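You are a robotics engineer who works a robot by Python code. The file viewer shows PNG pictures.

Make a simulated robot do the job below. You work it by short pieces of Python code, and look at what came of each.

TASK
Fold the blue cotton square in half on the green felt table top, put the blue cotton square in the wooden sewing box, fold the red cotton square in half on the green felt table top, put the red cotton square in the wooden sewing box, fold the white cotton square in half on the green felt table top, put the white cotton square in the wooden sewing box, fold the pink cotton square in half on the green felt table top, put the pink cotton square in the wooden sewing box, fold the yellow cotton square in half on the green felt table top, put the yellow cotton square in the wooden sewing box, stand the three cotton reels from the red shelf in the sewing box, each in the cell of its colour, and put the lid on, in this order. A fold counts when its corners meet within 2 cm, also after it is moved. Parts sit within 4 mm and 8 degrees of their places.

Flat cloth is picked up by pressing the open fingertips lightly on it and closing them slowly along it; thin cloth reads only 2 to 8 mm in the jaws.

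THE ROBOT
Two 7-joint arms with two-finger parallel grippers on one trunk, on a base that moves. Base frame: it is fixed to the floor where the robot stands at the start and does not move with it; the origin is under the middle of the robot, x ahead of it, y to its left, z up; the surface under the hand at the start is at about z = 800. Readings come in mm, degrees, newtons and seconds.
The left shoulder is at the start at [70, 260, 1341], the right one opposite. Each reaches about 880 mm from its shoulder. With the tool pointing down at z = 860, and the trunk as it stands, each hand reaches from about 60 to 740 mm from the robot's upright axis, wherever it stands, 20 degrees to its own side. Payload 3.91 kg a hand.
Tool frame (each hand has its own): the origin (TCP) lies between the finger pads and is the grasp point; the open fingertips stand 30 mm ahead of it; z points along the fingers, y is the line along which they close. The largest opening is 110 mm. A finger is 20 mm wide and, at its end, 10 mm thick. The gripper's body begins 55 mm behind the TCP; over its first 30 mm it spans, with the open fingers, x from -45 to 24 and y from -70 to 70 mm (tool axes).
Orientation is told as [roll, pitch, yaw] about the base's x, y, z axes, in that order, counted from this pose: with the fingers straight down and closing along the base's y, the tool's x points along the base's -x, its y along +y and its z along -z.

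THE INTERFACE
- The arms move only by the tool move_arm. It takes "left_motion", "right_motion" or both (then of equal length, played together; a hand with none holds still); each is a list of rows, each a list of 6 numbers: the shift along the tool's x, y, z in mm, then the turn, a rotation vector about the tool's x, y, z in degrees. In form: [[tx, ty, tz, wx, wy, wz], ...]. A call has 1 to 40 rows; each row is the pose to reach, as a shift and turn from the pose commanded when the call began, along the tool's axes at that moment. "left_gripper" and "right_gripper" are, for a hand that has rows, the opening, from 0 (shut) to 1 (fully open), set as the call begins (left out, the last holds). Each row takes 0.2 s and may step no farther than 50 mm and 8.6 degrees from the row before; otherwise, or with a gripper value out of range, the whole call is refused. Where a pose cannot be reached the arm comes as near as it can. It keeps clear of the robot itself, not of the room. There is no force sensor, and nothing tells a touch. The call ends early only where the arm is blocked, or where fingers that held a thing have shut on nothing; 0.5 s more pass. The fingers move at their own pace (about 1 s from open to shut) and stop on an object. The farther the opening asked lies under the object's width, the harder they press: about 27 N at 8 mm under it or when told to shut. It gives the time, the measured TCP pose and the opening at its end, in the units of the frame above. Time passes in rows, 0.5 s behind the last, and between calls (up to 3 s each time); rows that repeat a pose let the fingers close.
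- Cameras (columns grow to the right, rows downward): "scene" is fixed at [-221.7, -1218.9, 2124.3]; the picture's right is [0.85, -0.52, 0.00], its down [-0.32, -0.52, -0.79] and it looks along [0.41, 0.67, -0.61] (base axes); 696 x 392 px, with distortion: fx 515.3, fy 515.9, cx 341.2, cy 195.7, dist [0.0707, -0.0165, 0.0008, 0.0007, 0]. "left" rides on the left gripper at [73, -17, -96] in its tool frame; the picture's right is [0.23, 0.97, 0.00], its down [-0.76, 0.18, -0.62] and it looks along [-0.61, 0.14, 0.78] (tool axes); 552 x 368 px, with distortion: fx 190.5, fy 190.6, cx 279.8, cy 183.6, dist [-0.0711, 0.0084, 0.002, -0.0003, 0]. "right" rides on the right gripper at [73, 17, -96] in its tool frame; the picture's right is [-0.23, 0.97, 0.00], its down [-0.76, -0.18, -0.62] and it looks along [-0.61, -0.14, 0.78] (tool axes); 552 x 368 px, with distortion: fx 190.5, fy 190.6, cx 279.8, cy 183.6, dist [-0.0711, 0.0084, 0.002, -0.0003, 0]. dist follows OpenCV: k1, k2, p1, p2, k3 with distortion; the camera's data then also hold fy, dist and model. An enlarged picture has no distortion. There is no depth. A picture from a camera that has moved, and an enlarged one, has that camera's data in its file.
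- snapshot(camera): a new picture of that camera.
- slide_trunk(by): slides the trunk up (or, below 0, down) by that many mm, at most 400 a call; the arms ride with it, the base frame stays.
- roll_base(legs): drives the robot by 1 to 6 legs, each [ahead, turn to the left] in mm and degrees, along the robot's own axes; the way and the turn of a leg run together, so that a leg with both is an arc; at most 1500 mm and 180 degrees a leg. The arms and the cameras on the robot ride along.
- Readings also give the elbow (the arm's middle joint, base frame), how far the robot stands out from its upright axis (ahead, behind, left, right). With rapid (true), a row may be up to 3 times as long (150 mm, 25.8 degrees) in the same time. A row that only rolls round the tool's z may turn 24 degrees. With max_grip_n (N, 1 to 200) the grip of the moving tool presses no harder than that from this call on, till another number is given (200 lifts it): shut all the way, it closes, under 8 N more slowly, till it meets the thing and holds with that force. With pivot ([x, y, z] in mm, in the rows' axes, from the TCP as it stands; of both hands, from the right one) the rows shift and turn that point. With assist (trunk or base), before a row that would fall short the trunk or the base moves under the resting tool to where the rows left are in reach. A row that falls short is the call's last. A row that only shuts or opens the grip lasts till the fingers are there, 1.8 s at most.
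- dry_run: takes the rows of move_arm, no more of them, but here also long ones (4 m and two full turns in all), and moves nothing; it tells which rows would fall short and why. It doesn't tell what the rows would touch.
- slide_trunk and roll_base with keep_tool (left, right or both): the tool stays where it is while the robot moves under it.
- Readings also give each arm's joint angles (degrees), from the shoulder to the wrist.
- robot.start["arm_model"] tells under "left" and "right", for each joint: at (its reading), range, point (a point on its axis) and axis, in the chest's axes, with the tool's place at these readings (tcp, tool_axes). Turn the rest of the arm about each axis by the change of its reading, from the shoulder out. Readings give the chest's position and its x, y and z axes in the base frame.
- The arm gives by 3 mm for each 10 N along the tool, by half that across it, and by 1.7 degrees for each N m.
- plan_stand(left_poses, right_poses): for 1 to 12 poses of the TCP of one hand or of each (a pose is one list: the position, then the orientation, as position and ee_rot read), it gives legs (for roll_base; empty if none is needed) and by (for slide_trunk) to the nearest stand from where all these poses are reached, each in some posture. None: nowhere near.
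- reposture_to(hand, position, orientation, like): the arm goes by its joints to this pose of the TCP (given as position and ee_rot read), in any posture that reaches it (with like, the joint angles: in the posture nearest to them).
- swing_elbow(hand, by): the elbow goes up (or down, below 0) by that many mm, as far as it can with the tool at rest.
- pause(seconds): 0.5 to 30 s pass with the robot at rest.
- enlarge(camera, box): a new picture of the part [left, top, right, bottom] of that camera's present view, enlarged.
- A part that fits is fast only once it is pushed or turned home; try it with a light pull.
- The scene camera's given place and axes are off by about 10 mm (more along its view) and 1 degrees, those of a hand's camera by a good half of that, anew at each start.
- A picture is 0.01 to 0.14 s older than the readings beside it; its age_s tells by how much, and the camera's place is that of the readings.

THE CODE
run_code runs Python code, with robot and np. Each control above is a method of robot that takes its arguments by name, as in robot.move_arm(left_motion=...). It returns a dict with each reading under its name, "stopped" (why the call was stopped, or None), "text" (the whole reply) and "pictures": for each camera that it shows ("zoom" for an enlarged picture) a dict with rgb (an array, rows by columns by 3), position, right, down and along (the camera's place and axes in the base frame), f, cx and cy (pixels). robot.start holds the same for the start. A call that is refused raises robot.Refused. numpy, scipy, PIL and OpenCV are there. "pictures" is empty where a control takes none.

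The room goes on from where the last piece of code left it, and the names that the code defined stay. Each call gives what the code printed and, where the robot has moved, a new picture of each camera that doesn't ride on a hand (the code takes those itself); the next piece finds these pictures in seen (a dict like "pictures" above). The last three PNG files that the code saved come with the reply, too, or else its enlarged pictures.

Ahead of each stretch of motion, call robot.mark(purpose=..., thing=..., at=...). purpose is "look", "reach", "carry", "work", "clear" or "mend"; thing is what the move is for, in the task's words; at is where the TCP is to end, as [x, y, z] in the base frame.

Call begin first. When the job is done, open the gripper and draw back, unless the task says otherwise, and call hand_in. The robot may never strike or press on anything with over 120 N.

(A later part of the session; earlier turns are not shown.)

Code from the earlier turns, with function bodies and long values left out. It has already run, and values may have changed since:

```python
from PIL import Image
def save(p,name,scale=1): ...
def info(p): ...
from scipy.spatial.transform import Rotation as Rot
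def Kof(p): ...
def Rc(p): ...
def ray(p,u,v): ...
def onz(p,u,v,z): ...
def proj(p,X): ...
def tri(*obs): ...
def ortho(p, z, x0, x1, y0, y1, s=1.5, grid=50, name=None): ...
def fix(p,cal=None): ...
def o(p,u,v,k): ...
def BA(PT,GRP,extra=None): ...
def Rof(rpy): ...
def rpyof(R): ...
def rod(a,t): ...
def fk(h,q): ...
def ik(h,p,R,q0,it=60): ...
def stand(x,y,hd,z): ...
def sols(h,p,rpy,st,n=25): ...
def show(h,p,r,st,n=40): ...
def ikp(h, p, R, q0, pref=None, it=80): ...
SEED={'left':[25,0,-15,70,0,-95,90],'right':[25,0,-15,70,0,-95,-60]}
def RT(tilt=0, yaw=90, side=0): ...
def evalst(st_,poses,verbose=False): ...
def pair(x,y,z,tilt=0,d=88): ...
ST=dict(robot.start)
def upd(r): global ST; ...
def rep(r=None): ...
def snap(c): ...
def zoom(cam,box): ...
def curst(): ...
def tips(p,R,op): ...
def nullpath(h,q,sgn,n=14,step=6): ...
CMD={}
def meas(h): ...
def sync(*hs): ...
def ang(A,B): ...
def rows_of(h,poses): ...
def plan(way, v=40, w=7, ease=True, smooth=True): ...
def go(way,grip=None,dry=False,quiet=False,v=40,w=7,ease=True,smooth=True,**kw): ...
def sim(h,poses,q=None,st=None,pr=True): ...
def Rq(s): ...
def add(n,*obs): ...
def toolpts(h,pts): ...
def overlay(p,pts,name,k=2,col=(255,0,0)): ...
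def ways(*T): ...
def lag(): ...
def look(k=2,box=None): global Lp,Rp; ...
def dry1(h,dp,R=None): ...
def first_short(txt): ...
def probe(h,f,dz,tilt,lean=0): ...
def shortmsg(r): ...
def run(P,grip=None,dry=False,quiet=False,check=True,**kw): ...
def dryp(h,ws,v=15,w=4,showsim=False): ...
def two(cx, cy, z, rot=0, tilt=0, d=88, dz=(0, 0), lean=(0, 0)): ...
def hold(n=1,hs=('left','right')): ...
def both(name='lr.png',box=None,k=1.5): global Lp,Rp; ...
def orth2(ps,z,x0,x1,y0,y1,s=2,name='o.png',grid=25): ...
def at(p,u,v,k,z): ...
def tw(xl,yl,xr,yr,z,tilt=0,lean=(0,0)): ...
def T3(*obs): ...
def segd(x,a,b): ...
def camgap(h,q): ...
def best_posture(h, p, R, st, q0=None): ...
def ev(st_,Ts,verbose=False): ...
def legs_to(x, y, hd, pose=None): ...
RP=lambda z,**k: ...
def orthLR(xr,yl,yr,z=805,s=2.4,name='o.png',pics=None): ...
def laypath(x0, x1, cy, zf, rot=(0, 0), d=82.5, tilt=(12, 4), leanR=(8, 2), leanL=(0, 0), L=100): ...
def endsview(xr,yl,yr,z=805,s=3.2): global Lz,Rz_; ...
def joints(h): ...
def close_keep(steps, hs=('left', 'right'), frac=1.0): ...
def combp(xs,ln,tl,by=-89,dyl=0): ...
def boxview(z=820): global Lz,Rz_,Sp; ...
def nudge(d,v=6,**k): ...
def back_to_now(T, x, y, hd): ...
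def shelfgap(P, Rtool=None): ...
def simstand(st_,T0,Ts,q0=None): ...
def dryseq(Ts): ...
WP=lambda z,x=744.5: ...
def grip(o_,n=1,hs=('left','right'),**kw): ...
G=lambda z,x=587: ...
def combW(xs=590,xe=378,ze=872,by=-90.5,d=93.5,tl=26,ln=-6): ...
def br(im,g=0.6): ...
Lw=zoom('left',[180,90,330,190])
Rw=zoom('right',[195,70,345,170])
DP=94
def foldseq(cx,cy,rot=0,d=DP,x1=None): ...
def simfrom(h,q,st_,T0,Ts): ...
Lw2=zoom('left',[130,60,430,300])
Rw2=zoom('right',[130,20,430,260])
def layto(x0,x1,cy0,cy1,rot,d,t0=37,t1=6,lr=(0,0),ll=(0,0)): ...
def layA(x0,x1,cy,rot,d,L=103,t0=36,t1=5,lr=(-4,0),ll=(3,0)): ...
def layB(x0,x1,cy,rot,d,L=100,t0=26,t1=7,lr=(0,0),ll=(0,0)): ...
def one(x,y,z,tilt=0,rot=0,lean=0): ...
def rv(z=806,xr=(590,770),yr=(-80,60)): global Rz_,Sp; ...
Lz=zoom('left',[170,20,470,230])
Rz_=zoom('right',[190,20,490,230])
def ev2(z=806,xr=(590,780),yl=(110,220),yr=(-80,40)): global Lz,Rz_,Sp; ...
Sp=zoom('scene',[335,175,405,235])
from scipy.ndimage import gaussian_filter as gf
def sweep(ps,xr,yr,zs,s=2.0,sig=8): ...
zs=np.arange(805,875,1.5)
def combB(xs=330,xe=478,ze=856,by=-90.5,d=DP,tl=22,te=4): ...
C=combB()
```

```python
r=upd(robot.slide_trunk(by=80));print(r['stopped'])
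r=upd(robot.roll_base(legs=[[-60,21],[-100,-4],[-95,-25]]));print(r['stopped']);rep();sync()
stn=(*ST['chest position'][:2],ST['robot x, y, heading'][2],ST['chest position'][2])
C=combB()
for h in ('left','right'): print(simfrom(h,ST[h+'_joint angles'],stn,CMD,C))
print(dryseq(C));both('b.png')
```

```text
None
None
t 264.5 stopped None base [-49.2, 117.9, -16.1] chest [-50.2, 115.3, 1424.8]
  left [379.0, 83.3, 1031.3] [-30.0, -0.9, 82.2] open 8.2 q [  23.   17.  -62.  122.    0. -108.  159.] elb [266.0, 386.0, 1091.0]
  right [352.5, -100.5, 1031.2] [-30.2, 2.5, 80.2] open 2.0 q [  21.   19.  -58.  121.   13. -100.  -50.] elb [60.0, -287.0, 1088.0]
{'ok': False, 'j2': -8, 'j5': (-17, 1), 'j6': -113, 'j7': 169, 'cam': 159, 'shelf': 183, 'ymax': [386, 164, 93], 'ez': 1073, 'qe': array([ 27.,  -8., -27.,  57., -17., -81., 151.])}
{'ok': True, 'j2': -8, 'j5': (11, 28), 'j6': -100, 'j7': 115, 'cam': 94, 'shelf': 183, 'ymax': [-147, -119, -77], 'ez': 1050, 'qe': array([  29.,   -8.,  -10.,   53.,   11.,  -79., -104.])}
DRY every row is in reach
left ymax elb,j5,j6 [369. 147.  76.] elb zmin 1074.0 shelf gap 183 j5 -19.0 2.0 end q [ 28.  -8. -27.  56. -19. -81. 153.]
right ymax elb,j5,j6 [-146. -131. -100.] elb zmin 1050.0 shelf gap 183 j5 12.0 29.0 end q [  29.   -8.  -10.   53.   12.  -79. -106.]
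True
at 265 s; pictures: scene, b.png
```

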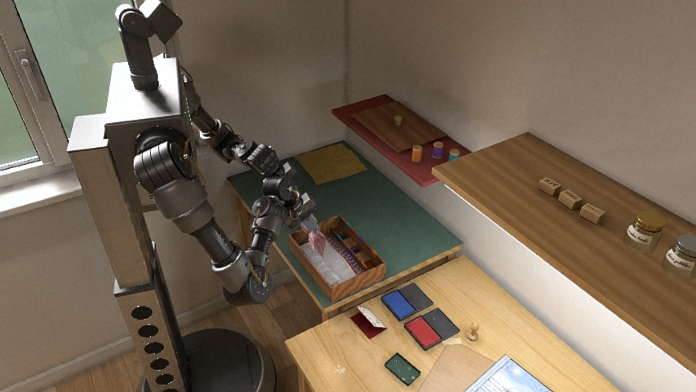

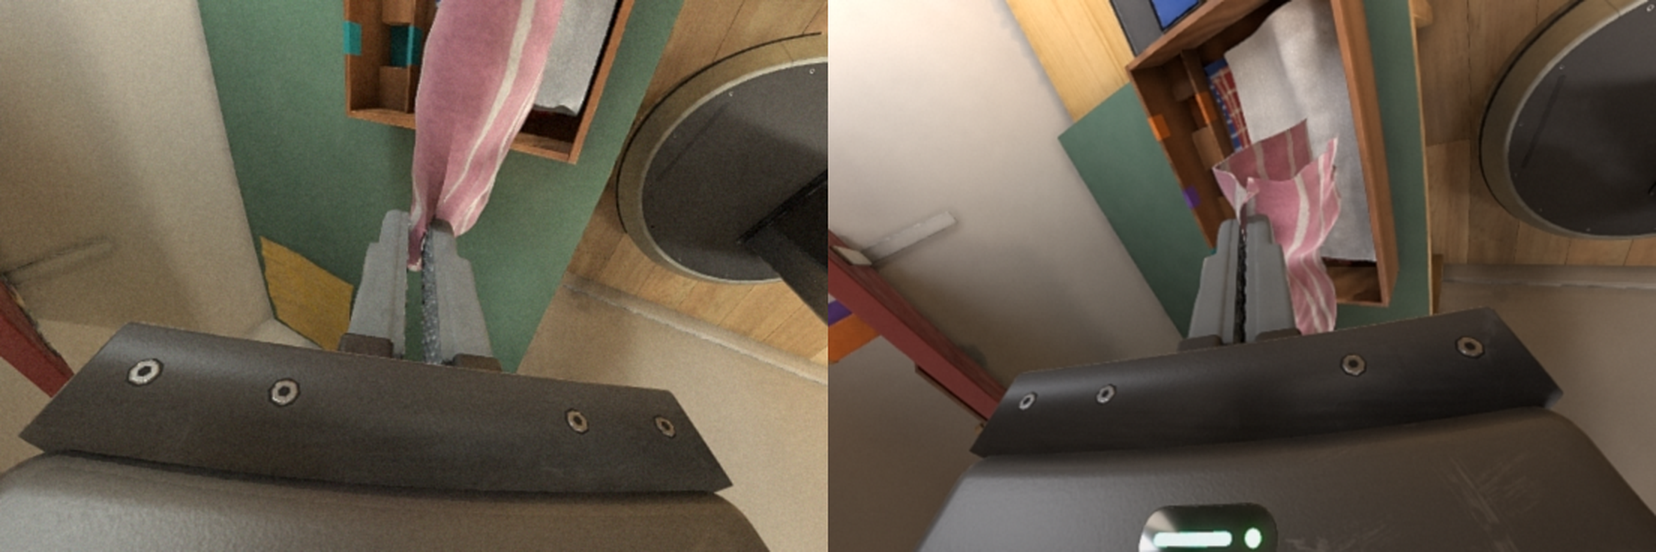

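```python
def combB(xs=326,xe=478,ze=856,by=-90.5,d=DP,tl=24,te=4):
    return [two(xs+8,by+10,1016,-2,tl+2,d),two(xs,by,990,0,tl-2,d),two(385,by,968,0,tl*.7,d),two(422,by,937,0,tl*.5,d),two(449,by,900,0,tl*.32,d),two(xe-10,by,869,0,te+1,d),two(xe,by,ze,0,te,d)]
C=combB()
run(plan(ways(*C),18,5),dry=True)
go(ways(*C[:2]),v=20,w=5)
both('b.png',[150,20,420,200]);Sp=zoom('scene',[280,205,400,305]);save(Sp,'a.png',1.5)
```

```text
DRY: every row is in reach
t 268.0 stopped None base [-49.2, 117.9, -16.1] chest [-48.6, 115.2, 1424.8]
  left [315.9, 3.0, 987.1] [-21.9, 0.0, 89.9] open 8.2 q [  24.    5.  -71.  108.    6. -110.  170.] elb [246.0, 303.0, 1082.0]
  right [315.8, -184.5, 987.5] [-21.7, 0.0, 89.8] open 2.0 q [   0.    8.  -24.  121.   30.  -97. -110.] elb [-34.0, -200.0, 1049.0]
at 268 s; pictures: scene, b.png, a.png
```

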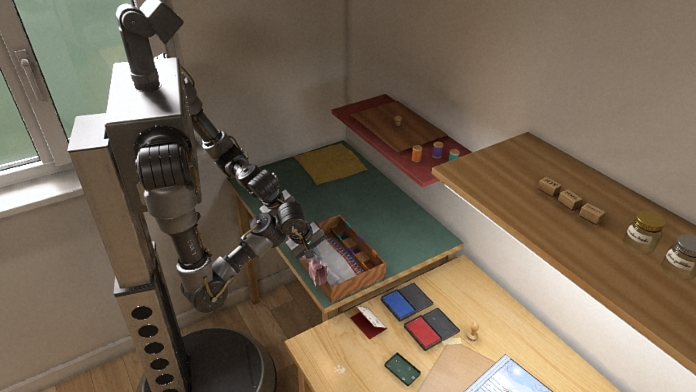

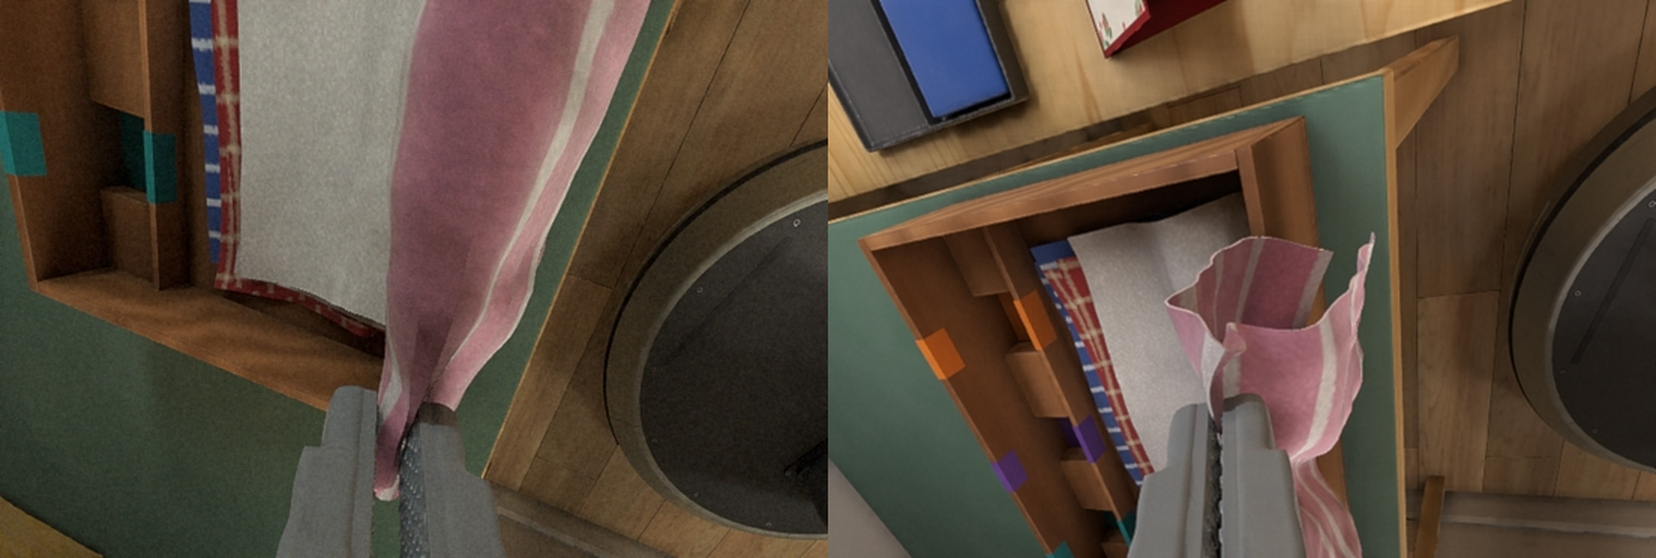

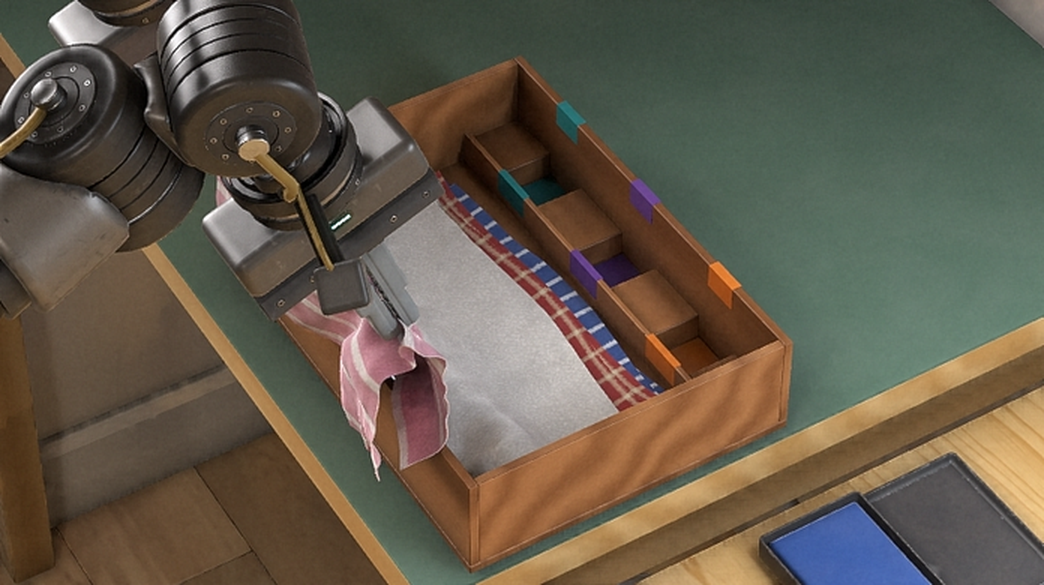

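```python
go(ways(*C[2:]),v=18,w=5)
def boxview2(z=825):
    global Lz,Rz_,Sp
    Lz=zoom('left',[170,20,470,230]);Rz_=zoom('right',[190,20,490,230])
    Image.fromarray(np.hstack([br(Lz['rgb'],.7),br(Rz_['rgb'],.7)])).resize((1656,580),Image.LANCZOS).save('b.png')
    orthLR((335,525),(-70,65),(-245,-110),z,3.2,pics=[(Lz,Rz_)]);Sp=zoom('scene',[280,205,400,305]);save(Sp,'a.png',1.5)
boxview2()
```

```text
t 271.8 stopped None base [-49.2, 117.9, -16.1] chest [-48.9, 115.6, 1424.8]
  left [476.3, 3.7, 855.5] [-4.2, -0.2, 90.0] open 8.2 q [ 25. -11. -28.  58.   3. -82. 132.] elb [242.0, 215.0, 1103.0]
  right [476.3, -184.0, 855.3] [-3.9, 0.0, 90.1] open 2.0 q [  29.  -10.   -8.   52.   22.  -78. -116.] elb [168.0, -142.0, 1116.0]
at 272 s; pictures: scene, b.png, o.png, a.png
```

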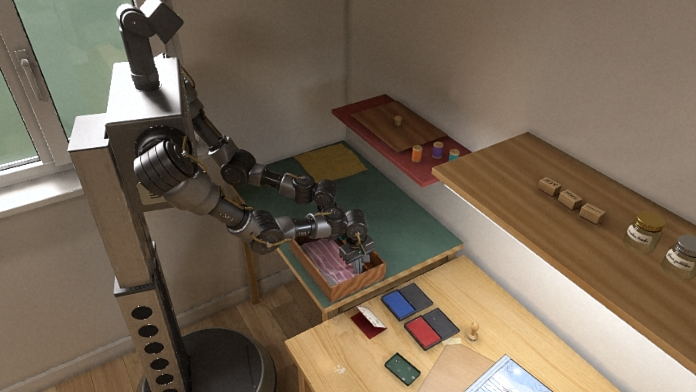

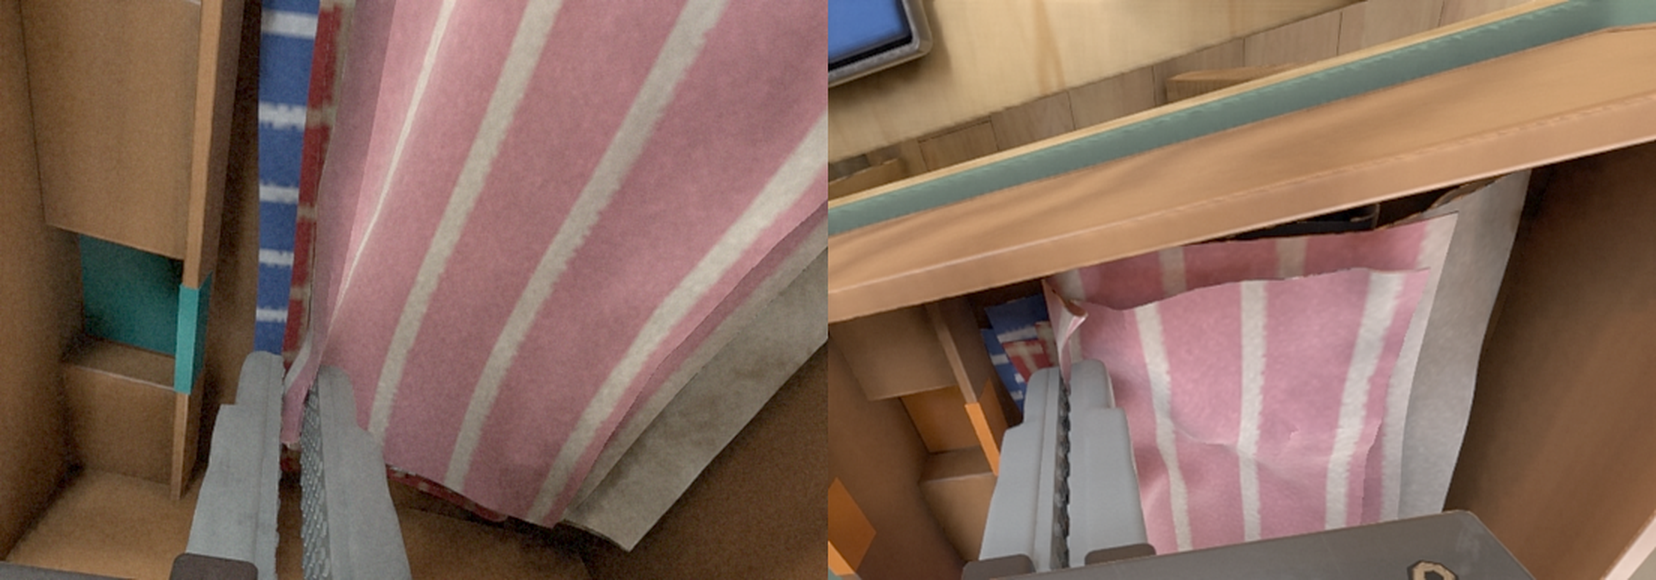

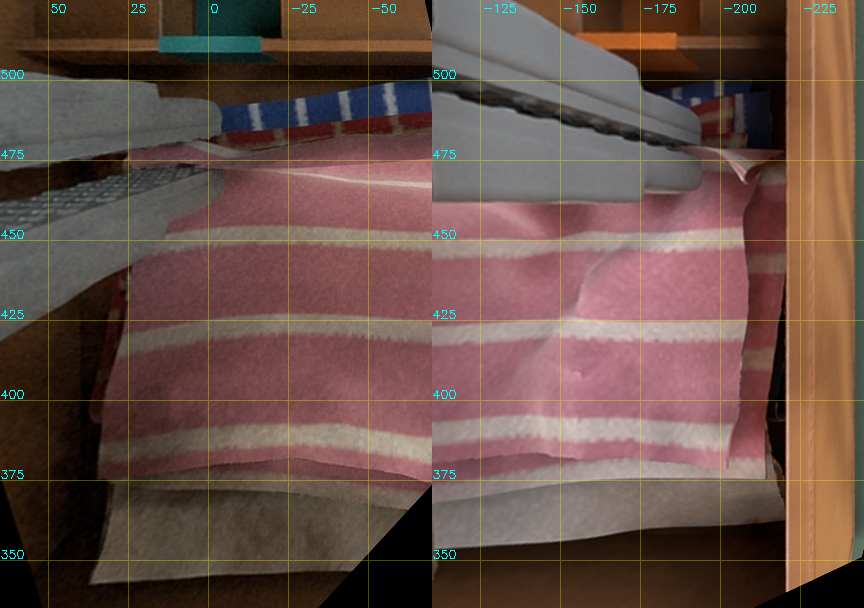

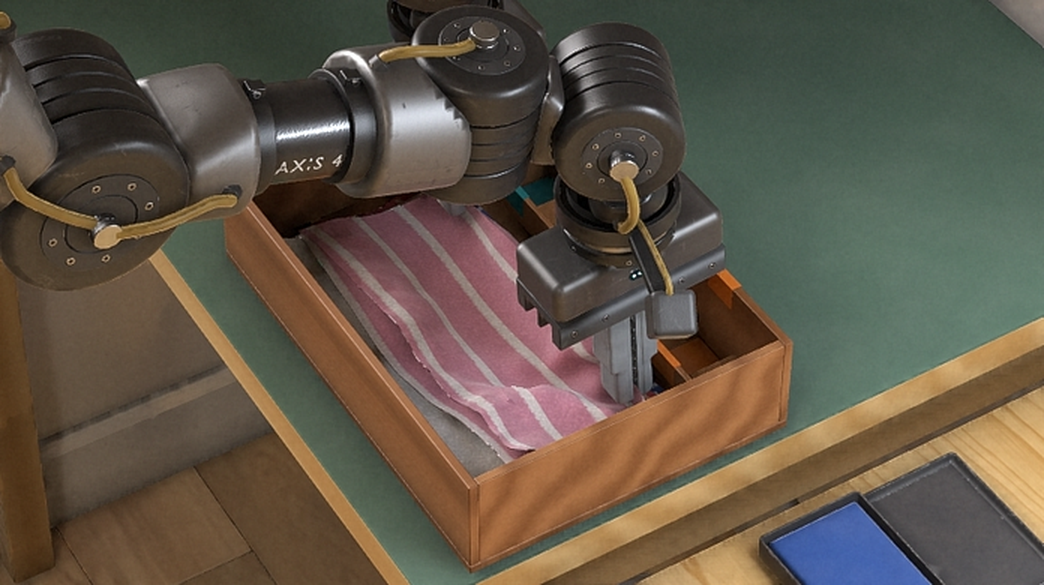

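```python
LC1,RC1=Lz,Rz_
robot.mark(purpose='clear',thing='pink cotton square',at=[462,3,945])
grip(22,2)
go(ways(two(478,-90.5,885,0,4,DP),two(470,-90.5,945,0,10,DP)),v=20,w=4)
LC2=zoom('left',[130,20,430,230]);RC2=zoom('right',[150,20,450,230])
boxview2(825)
```

```text
t 274.4 stopped None base [-49.2, 117.9, -16.1] chest [-48.7, 115.9, 1424.8]
  left [465.5, 4.0, 943.8] [-9.6, 0.1, 89.9] open 22.2 q [ 23.  -6. -36.  80.   7. -97. 134.] elb [237.0, 242.0, 1091.0]
  right [466.2, -184.0, 944.2] [-9.8, -0.1, 90.0] open 21.8 q [  24.   -6.  -16.   78.   26.  -94. -114.] elb [132.0, -159.0, 1093.0]
at 274 s; pictures: scene, b.png, o.png, a.png
```

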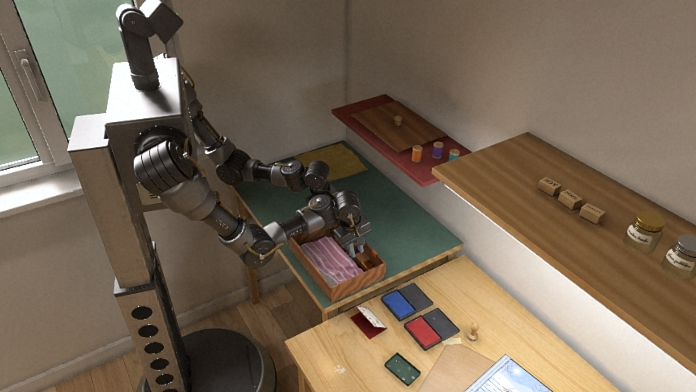

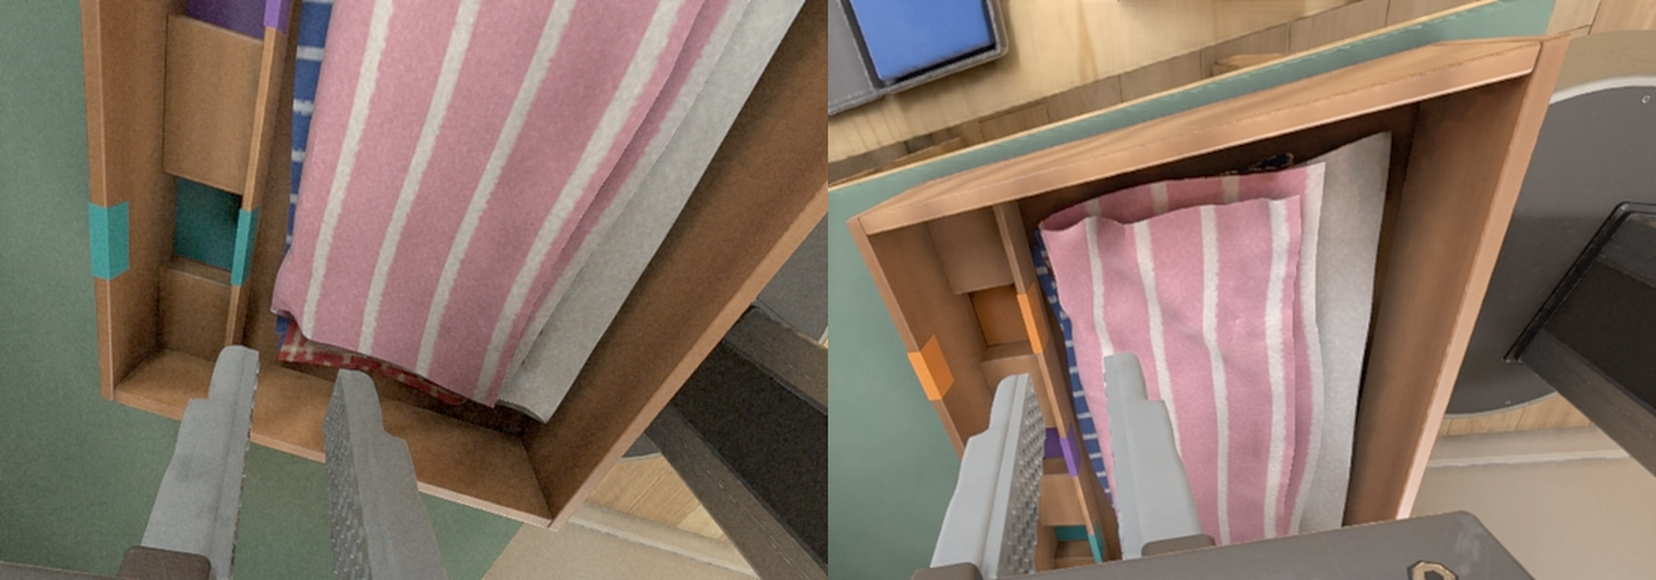

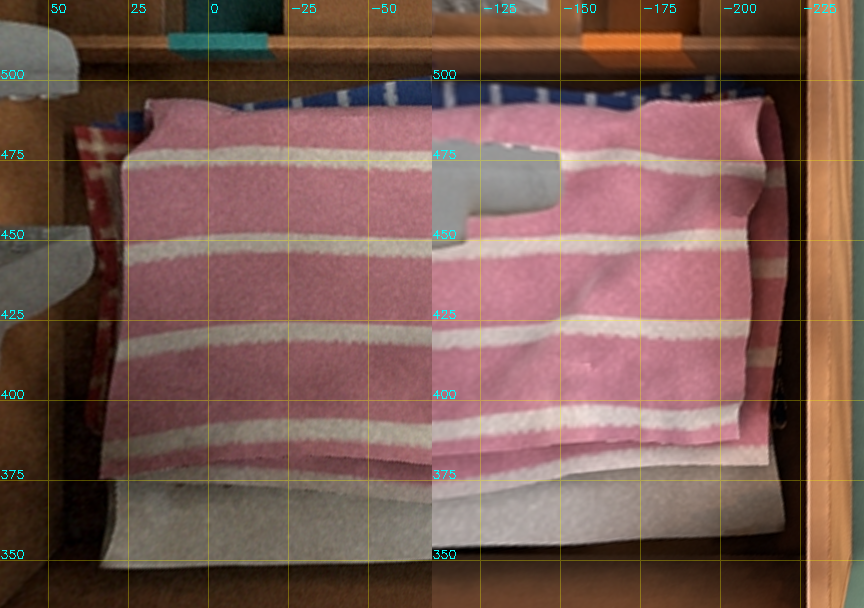

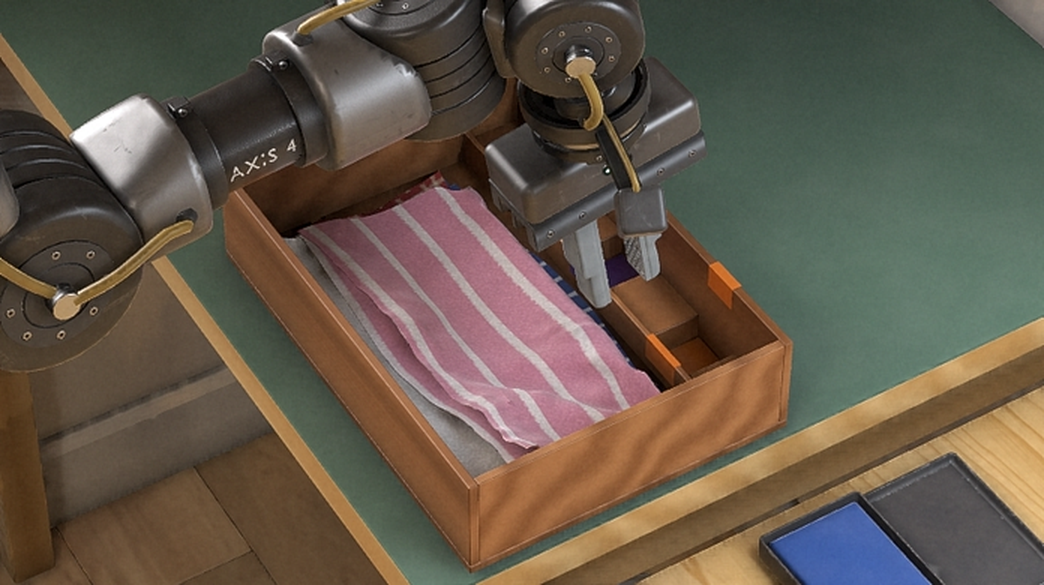

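```python
def simh(h,st_,poses,q0=None):
    st=stand(*st_);c,Rs=st
    q=q0 if q0 is not None else ikp(h,Rs.T@(poses[0][0]-c),Rs.T@poses[0][1],SEED[h])[0]
    r=simfrom(h,q,st_,{h:poses[0]},[{h:p} for p in poses[1:]]);r.pop('qe');return r
for st_,cx,cy in [((230,140,8,1345),690,270),((230,140,12,1345),690,290),((230,140,6,1345),680,250),((230,120,10,1345),680,260),((230,160,6,1345),680,265)]:
    slide=[one(640,300,890,16,4),one(735,362,850,4,-3.5),one(738,362,829,0,-3.5),one(cx,cy-99,829,0,0),one(cx,cy-90,852,3,0),one(cx,cy+94,852,3,0),one(cx,cy+94,828,0,0)]
    upY=[two(cx,cy,828,0,0,DP),two(cx-2,cy,865,0,10,DP),two(cx-6,cy-5,910,0,21,DP),two(cx-20,cy-15,955,0,29,DP)]
    print(st_,cx,cy);print('  L',simh('left',st_,slide+[t['left'] for t in upY[1:]]));print('  R',simh('right',st_,[one(620,30,890,16,4),one(cx,cy-94,852,3)]+[t['right'] for t in upY]))
```

```text
(230, 140, 8, 1345) 690 270
  L {'ok': False, 'j2': -8, 'j5': (1, 27), 'j6': -104, 'j7': 119, 'cam': 133, 'shelf': 40, 'ymax': [511, 368, 364], 'ez': 972}
  R {'ok': True, 'j2': -8, 'j5': (1, 6), 'j6': -108, 'j7': 54, 'cam': 68, 'shelf': 37, 'ymax': [-19, 131, 176], 'ez': 969}
(230, 140, 12, 1345) 690 290
  L {'ok': False, 'j2': -8, 'j5': (0, 51), 'j6': -104, 'j7': 117, 'cam': 123, 'shelf': 40, 'ymax': [520, 368, 384], 'ez': 974}
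  R {'ok': True, 'j2': -7, 'j5': (0, 3), 'j6': -110, 'j7': 50, 'cam': 65, 'shelf': 37, 'ymax': [-9, 147, 196], 'ez': 969}
(230, 140, 6, 1345) 680 250
  L {'ok': False, 'j2': -8, 'j5': (2, 37), 'j6': -105, 'j7': 119, 'cam': 130, 'shelf': 40, 'ymax': [550, 367, 362], 'ez': 971}
  R {'ok': True, 'j2': -7, 'j5': (1, 4), 'j6': -108, 'j7': 55, 'cam': 68, 'shelf': 42, 'ymax': [-32, 112, 156], 'ez': 969}
(230, 120, 10, 1345) 680 260
  L {'ok': False, 'j2': -8, 'j5': (1, 38), 'j6': -104, 'j7': 114, 'cam': 127, 'shelf': 40, 'ymax': [511, 364, 362], 'ez': 971}
  R {'ok': True, 'j2': -7, 'j5': (1, 4), 'j6': -110, 'j7': 50, 'cam': 64, 'shelf': 42, 'ymax': [-39, 118, 166], 'ez': 970}
(230, 160, 6, 1345) 680 265
  L {'ok': False, 'j2': -8, 'j5': (2, 29), 'j6': -105, 'j7': 123, 'cam': 136, 'shelf': 40, 'ymax': [549, 379, 362], 'ez': 972}
  R {'ok': True, 'j2': -7, 'j5': (0, 3), 'j6': -108, 'j7': 57, 'cam': 68, 'shelf': 42, 'ymax': [-17, 127, 171], 'ez': 968}
at 274 s; pictures: none, as the robot has not moved
```

```python
def upseq(cx,cy,rot,t1=29,ll=2,lr=-3):
    return [two(cx,cy,864,rot,t1*.36,DP),two(cx-2,cy,908,rot,t1*.75,DP,lean=(ll/2,lr/2)),two(cx-4,cy,952,rot,t1,DP,lean=(ll,lr))]
for bx,by_,hA,hB,cx,cy,rot,t1 in [(200,185,-19,2,690,198,2,29),(200,175,-18,4,690,198,4,29),(200,185,-16,5,690,198,3,29),(190,185,-17,3,680,198,3,27),(210,185,-17,3,700,200,3,31)]:
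    A_=(bx,by_,hA,1345);B_=(bx,by_,hB,1345)
    slide=[one(640,250,890,16,hA),one(730,362,852,4,-3.5),one(738,362,829,0,-3.5),one(cx+6,cy-99,829,0,rot),one(cx+6,cy-95,856,3,rot)]
    print(B_,cx,cy);print('  slide L',simh('left',A_,slide))
    S=[two(cx,cy,856,rot,3,DP),two(cx,cy,828,rot,0,DP)]+upseq(cx,cy,rot,t1)+layA(cx-4,cx-172,cy,rot,DP,L=108,t0=t1,t1=5,lr=(-3,0),ll=(2,0))[1:]
    for h in ('left','right'): print('  ',h,simh(h,B_,[t[h] for t in S]))
```

```text
(200, 185, 2, 1345) 690 198
  slide L {'ok': True, 'j2': -5, 'j5': (5, 20), 'j6': -104, 'j7': 122, 'cam': 136, 'shelf': 38, 'ymax': [458, 362, 362], 'ez': 966}
   left {'ok': True, 'j2': -5, 'j5': (6, 15), 'j6': -106, 'j7': 137, 'cam': 152, 'shelf': 40, 'ymax': [524, 336, 291], 'ez': 969}
   right {'ok': True, 'j2': -5, 'j5': (4, 12), 'j6': -106, 'j7': 71, 'cam': 82, 'shelf': 36, 'ymax': [-21, 77, 111], 'ez': 968}
(200, 175, 4, 1345) 690 198
  slide L {'ok': True, 'j2': -5, 'j5': (5, 21), 'j6': -104, 'j7': 123, 'cam': 135, 'shelf': 38, 'ymax': [449, 361, 362], 'ez': 966}
   left {'ok': True, 'j2': -6, 'j5': (6, 15), 'j6': -106, 'j7': 138, 'cam': 153, 'shelf': 42, 'ymax': [518, 332, 291], 'ez': 969}
   right {'ok': True, 'j2': -4, 'j5': (4, 11), 'j6': -106, 'j7': 72, 'cam': 83, 'shelf': 34, 'ymax': [-26, 75, 108], 'ez': 968}
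(200, 185, 5, 1345) 690 198
  slide L {'ok': True, 'j2': -7, 'j5': (5, 20), 'j6': -104, 'j7': 122, 'cam': 138, 'shelf': 38, 'ymax': [462, 364, 362], 'ez': 967}
   left {'ok': True, 'j2': -7, 'j5': (6, 15), 'j6': -106, 'j7': 137, 'cam': 153, 'shelf': 41, 'ymax': [520, 333, 291], 'ez': 968}
   right {'ok': True, 'j2': -3, 'j5': (3, 11), 'j6': -106, 'j7': 72, 'cam': 82, 'shelf': 35, 'ymax': [-21, 77, 109], 'ez': 969}
(190, 185, 3, 1345) 680 198
  slide L {'ok': True, 'j2': -6, 'j5': (5, 20), 'j6': -104, 'j7': 123, 'cam': 137, 'shelf': 38, 'ymax': [454, 363, 362], 'ez': 967}
   left {'ok': True, 'j2': -6, 'j5': (6, 13), 'j6': -107, 'j7': 135, 'cam': 153, 'shelf': 43, 'ymax': [512, 332, 291], 'ez': 968}
   right {'ok': True, 'j2': -4, 'j5': (4, 10), 'j6': -107, 'j7': 72, 'cam': 83, 'shelf': 37, 'ymax': [-21, 77, 110], 'ez': 968}
(210, 185, 3, 1345) 700 200
  slide L {'ok': True, 'j2': -6, 'j5': (4, 20), 'j6': -104, 'j7': 122, 'cam': 137, 'shelf': 38, 'ymax': [468, 364, 362], 'ez': 966}
   left {'ok': True, 'j2': -5, 'j5': (6, 16), 'j6': -105, 'j7': 141, 'cam': 152, 'shelf': 38, 'ymax': [536, 339, 293], 'ez': 969}
   right {'ok': True, 'j2': -4, 'j5': (4, 13), 'j6': -105, 'j7': 72, 'cam': 83, 'shelf': 34, 'ymax': [-20, 78, 111], 'ez': 969}
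at 274 s; pictures: none, as the robot has not moved
```

```python
def W2(st_,f,l):
    a=np.radians(st_[2]);return st_[0]+f*np.cos(a)-l*np.sin(a),st_[1]+f*np.sin(a)+l*np.cos(a)
def layR(c0,c1,rot,d,L=108,t0=29,t1=5,lr=(-3,0),ll=(2,0)):
    c0=np.array(c0,float);c1=np.array(c1,float);D=np.linalg.norm(c1-c0);u=(c1-c0)/D
    pts=[(12,L+2),(34,L-4),(58,L-9),(82,L-20),(108,L-41),(134,L-66),(D-16,17),(D,9)]
    f=lambda a,s:a[0]+(a[1]-a[0])*s
    return [two(*(c0+u*dx),831+hh,rot,f((t0,t1),(dx/D)**1.2),d,lean=(f(ll,dx/D),f(lr,dx/D))) for dx,hh in pts]
for bx,by_,hA,hB,f0,l0,l1,rr,t1 in [(190,115,-6,14,495,0,10,2,28),(190,125,-8,12,495,0,10,1,28),(190,130,-8,12,495,0,5,2,28),(180,135,-9,11,500,0,0,2,28)]:
    A_=(bx,by_,hA,1345);B_=(bx,by_,hB,1345);rot=hB+rr
    cx,cy=W2(B_,f0,l0);pe=np.array([cx,cy])+Rot.from_euler('z',rot,degrees=True).as_matrix()[:2,:2]@[0,-99]
    slide=[one(*W2(A_,420,150),890,16,hA),one(730,362,852,4,-3.5),one(738,362,829,0,-3.5),one(*pe,829,0,rot),one(*pe,856,3,rot)]
    c1=W2(B_,f0-172,l1)
    print(B_,'centre',round(cx),round(cy),'end right hand',two(*c1,840,rot,5,DP)['right'][0].round(0));print('  slide L',simh('left',A_,slide))
    S=[two(cx,cy,856,rot,3,DP),two(cx,cy,828,rot,0,DP)]+upseq(cx,cy,rot,t1)+layR((cx-4,cy),c1,rot,DP,t0=t1)
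    for h in ('left','right'): print('  ',h,simh(h,B_,[t[h] for t in S]))
```

```text
(190, 115, 14, 1345) centre 670 235 end right hand [524. 112. 840.]
  slide L {'ok': True, 'j2': -6, 'j5': (4, 22), 'j6': -102, 'j7': 122, 'cam': 136, 'shelf': 40, 'ymax': [408, 357, 362], 'ez': 968}
   left {'ok': True, 'j2': -5, 'j5': (6, 14), 'j6': -107, 'j7': 138, 'cam': 153, 'shelf': 55, 'ymax': [485, 332, 324], 'ez': 969}
   right {'ok': True, 'j2': -5, 'j5': (4, 11), 'j6': -106, 'j7': 73, 'cam': 85, 'shelf': 31, 'ymax': [-37, 102, 143], 'ez': 967}
(190, 125, 12, 1345) centre 674 228 end right hand [522. 110. 840.]
  slide L {'ok': True, 'j2': -6, 'j5': (4, 22), 'j6': -102, 'j7': 122, 'cam': 136, 'shelf': 39, 'ymax': [413, 357, 362], 'ez': 968}
   left {'ok': True, 'j2': -5, 'j5': (6, 14), 'j6': -106, 'j7': 136, 'cam': 152, 'shelf': 51, 'ymax': [489, 333, 318], 'ez': 969}
   right {'ok': True, 'j2': -5, 'j5': (4, 11), 'j6': -106, 'j7': 72, 'cam': 84, 'shelf': 32, 'ymax': [-37, 96, 135], 'ez': 967}
(190, 130, 12, 1345) centre 674 233 end right hand [525. 110. 840.]
  slide L {'ok': True, 'j2': -6, 'j5': (4, 22), 'j6': -102, 'j7': 122, 'cam': 136, 'shelf': 39, 'ymax': [418, 358, 362], 'ez': 968}
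   left {'ok': True, 'j2': -5, 'j5': (6, 14), 'j6': -107, 'j7': 138, 'cam': 153, 'shelf': 52, 'ymax': [496, 337, 323], 'ez': 969}
   right {'ok': True, 'j2': -5, 'j5': (4, 11), 'j6': -106, 'j7': 73, 'cam': 85, 'shelf': 31, 'ymax': [-31, 101, 140], 'ez': 967}
(180, 135, 11, 1345) centre 671 230 end right hand [521. 105. 840.]
  slide L {'ok': True, 'j2': -6, 'j5': (4, 22), 'j6': -102, 'j7': 122, 'cam': 137, 'shelf': 40, 'ymax': [420, 358, 362], 'ez': 968}
   left {'ok': True, 'j2': -5, 'j5': (6, 14), 'j6': -107, 'j7': 137, 'cam': 153, 'shelf': 53, 'ymax': [496, 336, 321], 'ez': 968}
   right {'ok': True, 'j2': -6, 'j5': (3, 11), 'j6': -106, 'j7': 73, 'cam': 87, 'shelf': 34, 'ymax': [-28, 100, 138], 'ez': 967}
at 274 s; pictures: none, as the robot has not moved
```

```python
robot.mark(purpose='reach',thing='yellow cotton square',at=[738,362,829])
sN=ST['robot x, y, heading']
Tn={'left':one(*W2(sN,435,110),1000,23,sN[2]),'right':one(*W2(sN,435,-105),1000,23,sN[2])}
print(dryseq([Tn]))
go(ways(Tn),grip={'left':84,'right':44},v=32,w=6)
r=upd(robot.roll_base(legs=[[30,22],[170,-3],[65,-11]]));print(r['stopped']);rep();sync()
both('b.png')
```

```text
DRY every row is in reach
left ymax elb,j5,j6 [389. 189. 127.] elb zmin 1061.0 shelf gap 207 j5 3.0 7.0 end q [  10.   14.  -44.  120.    3. -101.  132.]
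right ymax elb,j5,j6 [-163. -105.  -80.] elb zmin 1067.0 shelf gap 210 j5 29.0 38.0 end q [  22.   20.  -67.  119.   36. -102.  -57.]
True
t 276.3 stopped None base [-49.2, 117.9, -16.1] chest [-49.0, 116.0, 1424.4]
  left [388.8, 106.8, 997.5] [-22.9, 0.1, 73.9] open 83.9 q [   8.   11.  -39.  120.   -4. -101.  134.] elb [177.0, 379.0, 1056.0]
  right [329.3, -99.7, 996.9] [-22.8, 0.1, 73.9] open 44.1 q [  23.   20.  -68.  118.   37. -102.  -58.] elb [66.1, -293.0, 1092.0]
None
t 280.3 stopped None base [217.2, 122.8, -7.7] chest [214.4, 125.0, 1424.5]
  left [649.5, 177.3, 998.2] [-23.0, 0.1, 82.0] open 83.9 q [   8.   11.  -39.  120.   -4. -101.  134.] elb [403.0, 417.0, 1056.0]
  right [619.8, -35.9, 998.4] [-23.0, 0.1, 82.0] open 44.1 q [  23.   20.  -68.  118.   37. -102.  -57.] elb [388.0, -266.0, 1093.0]
at 280 s; pictures: scene, b.png
```

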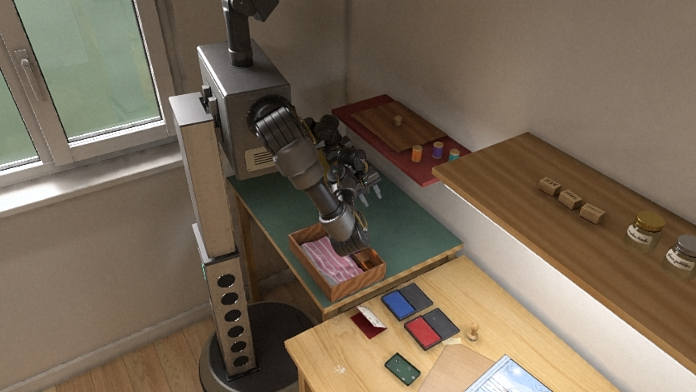

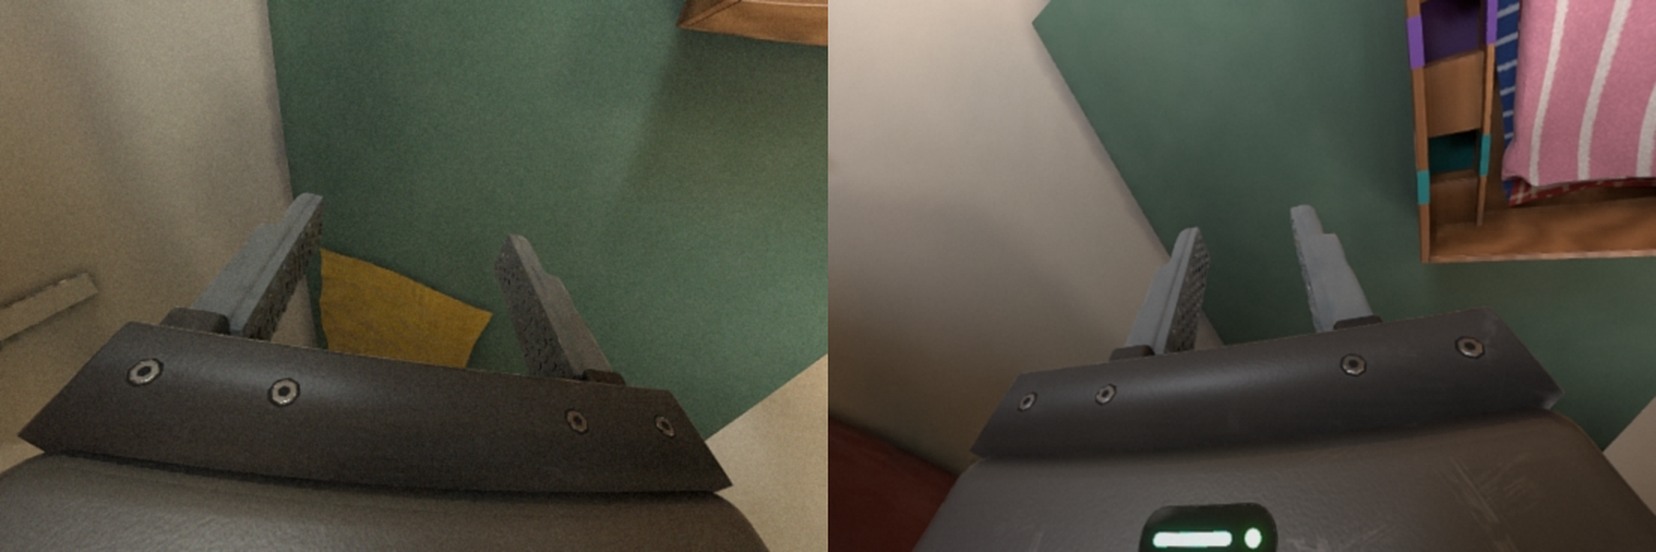

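```python
r=upd(robot.slide_trunk(by=-80));sync()
def stnow(): return (*ST['chest position'][:2],ST['robot x, y, heading'][2],ST['chest position'][2])
stn=stnow();print(stn)
Wy={'left':[one(700,290,885,12,-5),one(737,363,854,3,-3.5)],'right':[one(*W2(stn,470,-112),890,13,-7.7),one(*W2(stn,492,-118),862,5,-7.7)]}
Ts=[{h:Wy[h][i] for h in Wy} for i in range(2)]
for h in Wy: print(simfrom(h,ST[h+'_joint angles'],stn,CMD,Ts))
go(Wy,v=28,w=6)
Lc=snap('left');orth2([Lc],803,590,900,290,620,2.2);save(Lc,'b.png',1.5)
```

```text
(216.3, 124.1, -7.7, 1344.1)
{'ok': True, 'j2': 1, 'j5': (-4, 4), 'j6': -104, 'j7': 134, 'cam': 135, 'shelf': 24, 'ymax': [416, 362, 363], 'ez': 967, 'qe': array([  11.,    2.,    5.,   97.,    4., -105.,   85.])}
{'ok': True, 'j2': 1, 'j5': (37, 42), 'j6': -104, 'j7': 94, 'cam': 94, 'shelf': 35, 'ymax': [-156, -40, -25], 'ez': 991, 'qe': array([  19.,    2.,  -38.,   91.,   42., -105.,  -94.])}
t 284.2 stopped None base [217.2, 122.8, -7.7] chest [216.7, 124.5, 1344.2]
  left [735.7, 363.4, 853.7] [-2.9, 0.0, 86.5] open 83.9 q [  11.    2.    4.   97.    6. -105.   84.] elb [422.0, 376.0, 978.0]
  right [685.8, -58.3, 861.5] [-4.7, 0.0, 82.3] open 44.1 q [  19.    2.  -36.   91.   39. -105.  -93.] elb [395.0, -154.0, 993.0]
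at 284 s; pictures: scene, o.png, b.png
```

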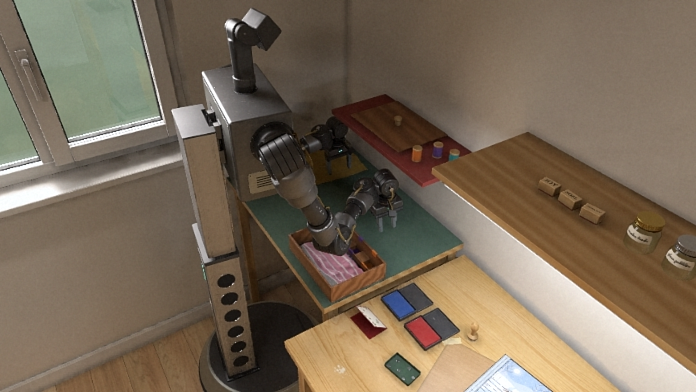

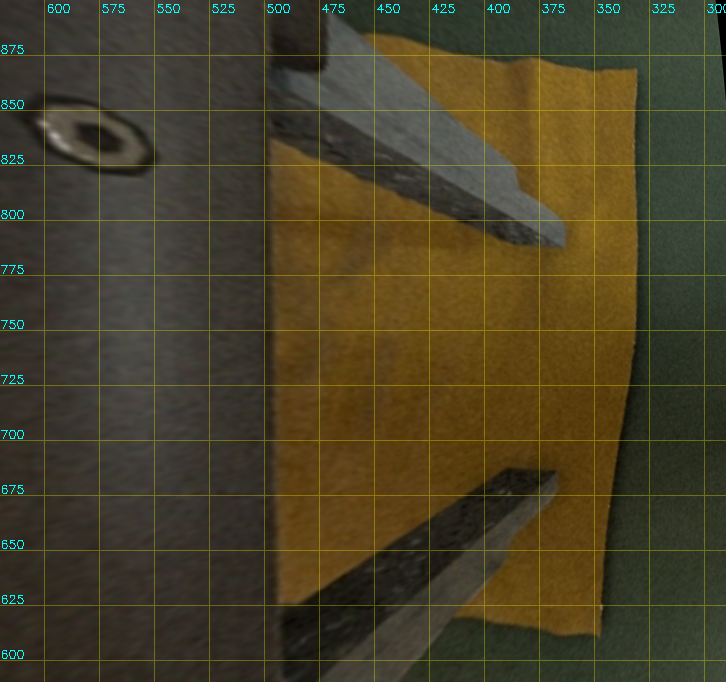

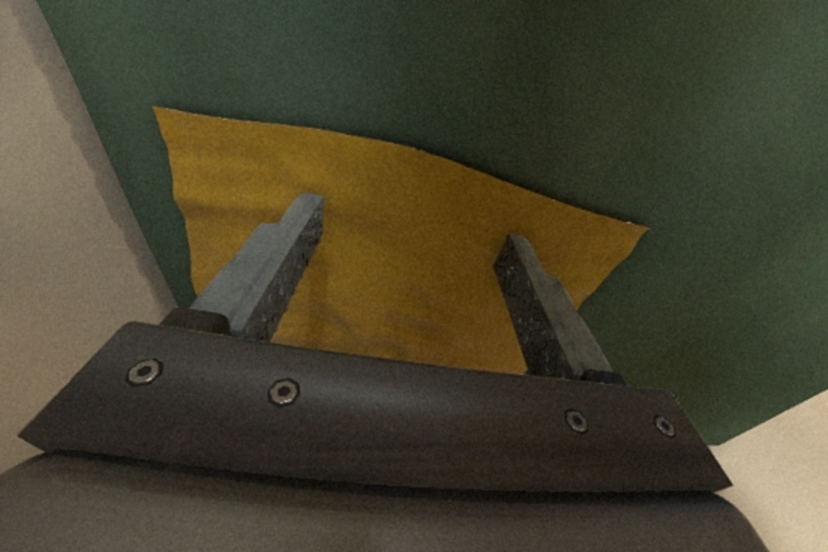

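```python
go({'left':[one(740,361,829.3,0,-3.5)]},v=9,w=3,quiet=True);print(lag())
robot.mark(purpose='work',thing='yellow cotton square',at=[721,131,830])
sl=[one(728,290,829.3,0,1),one(719,210,829.3,0,7),one(721,131,829.3,0,12.5)]
print(simfrom('left',ST['left_joint angles'],stn,CMD,[{'left':p} for p in sl]))
go({'left':sl},v=22,w=4);print(lag())
Lc=snap('left');Sp=zoom('scene',[300,150,420,250]);save(Sp,'a.png',1.3);save(Lc,'b.png',1.5);orth2([Lc],803,540,880,70,400,2.2)
```

```text
{'left': [-0.4, 0.2, 1.7, 83.5], 'right': [-0.4, -0.5, -0.1, 44.1]}
{'ok': True, 'j2': -6, 'j5': (6, 17), 'j6': -103, 'j7': 121, 'cam': 136, 'shelf': 72, 'ymax': [373, 358, 361], 'ez': 980, 'qe': array([  19.,   -7.,  -28.,   79.,   17., -100.,  121.])}
t 288.6 stopped None base [217.2, 122.8, -7.7] chest [215.6, 124.9, 1344.2]
  left [721.0, 132.7, 831.5] [0.0, 0.0, 102.5] open 83.9 q [  19.   -7.  -28.   79.   20. -100.  120.] elb [461.0, 294.0, 1000.0]
  right [685.1, -58.1, 862.0] [-4.8, 0.0, 82.3] open 44.1 q [  19.    2.  -37.   91.   39. -105.  -93.] elb [395.0, -154.0, 993.0]
{'left': [0.0, 1.7, 2.2, 83.9], 'right': [-0.4, 0.3, 0.1, 44.1]}
at 289 s; pictures: scene, a.png, b.png, o.png
```

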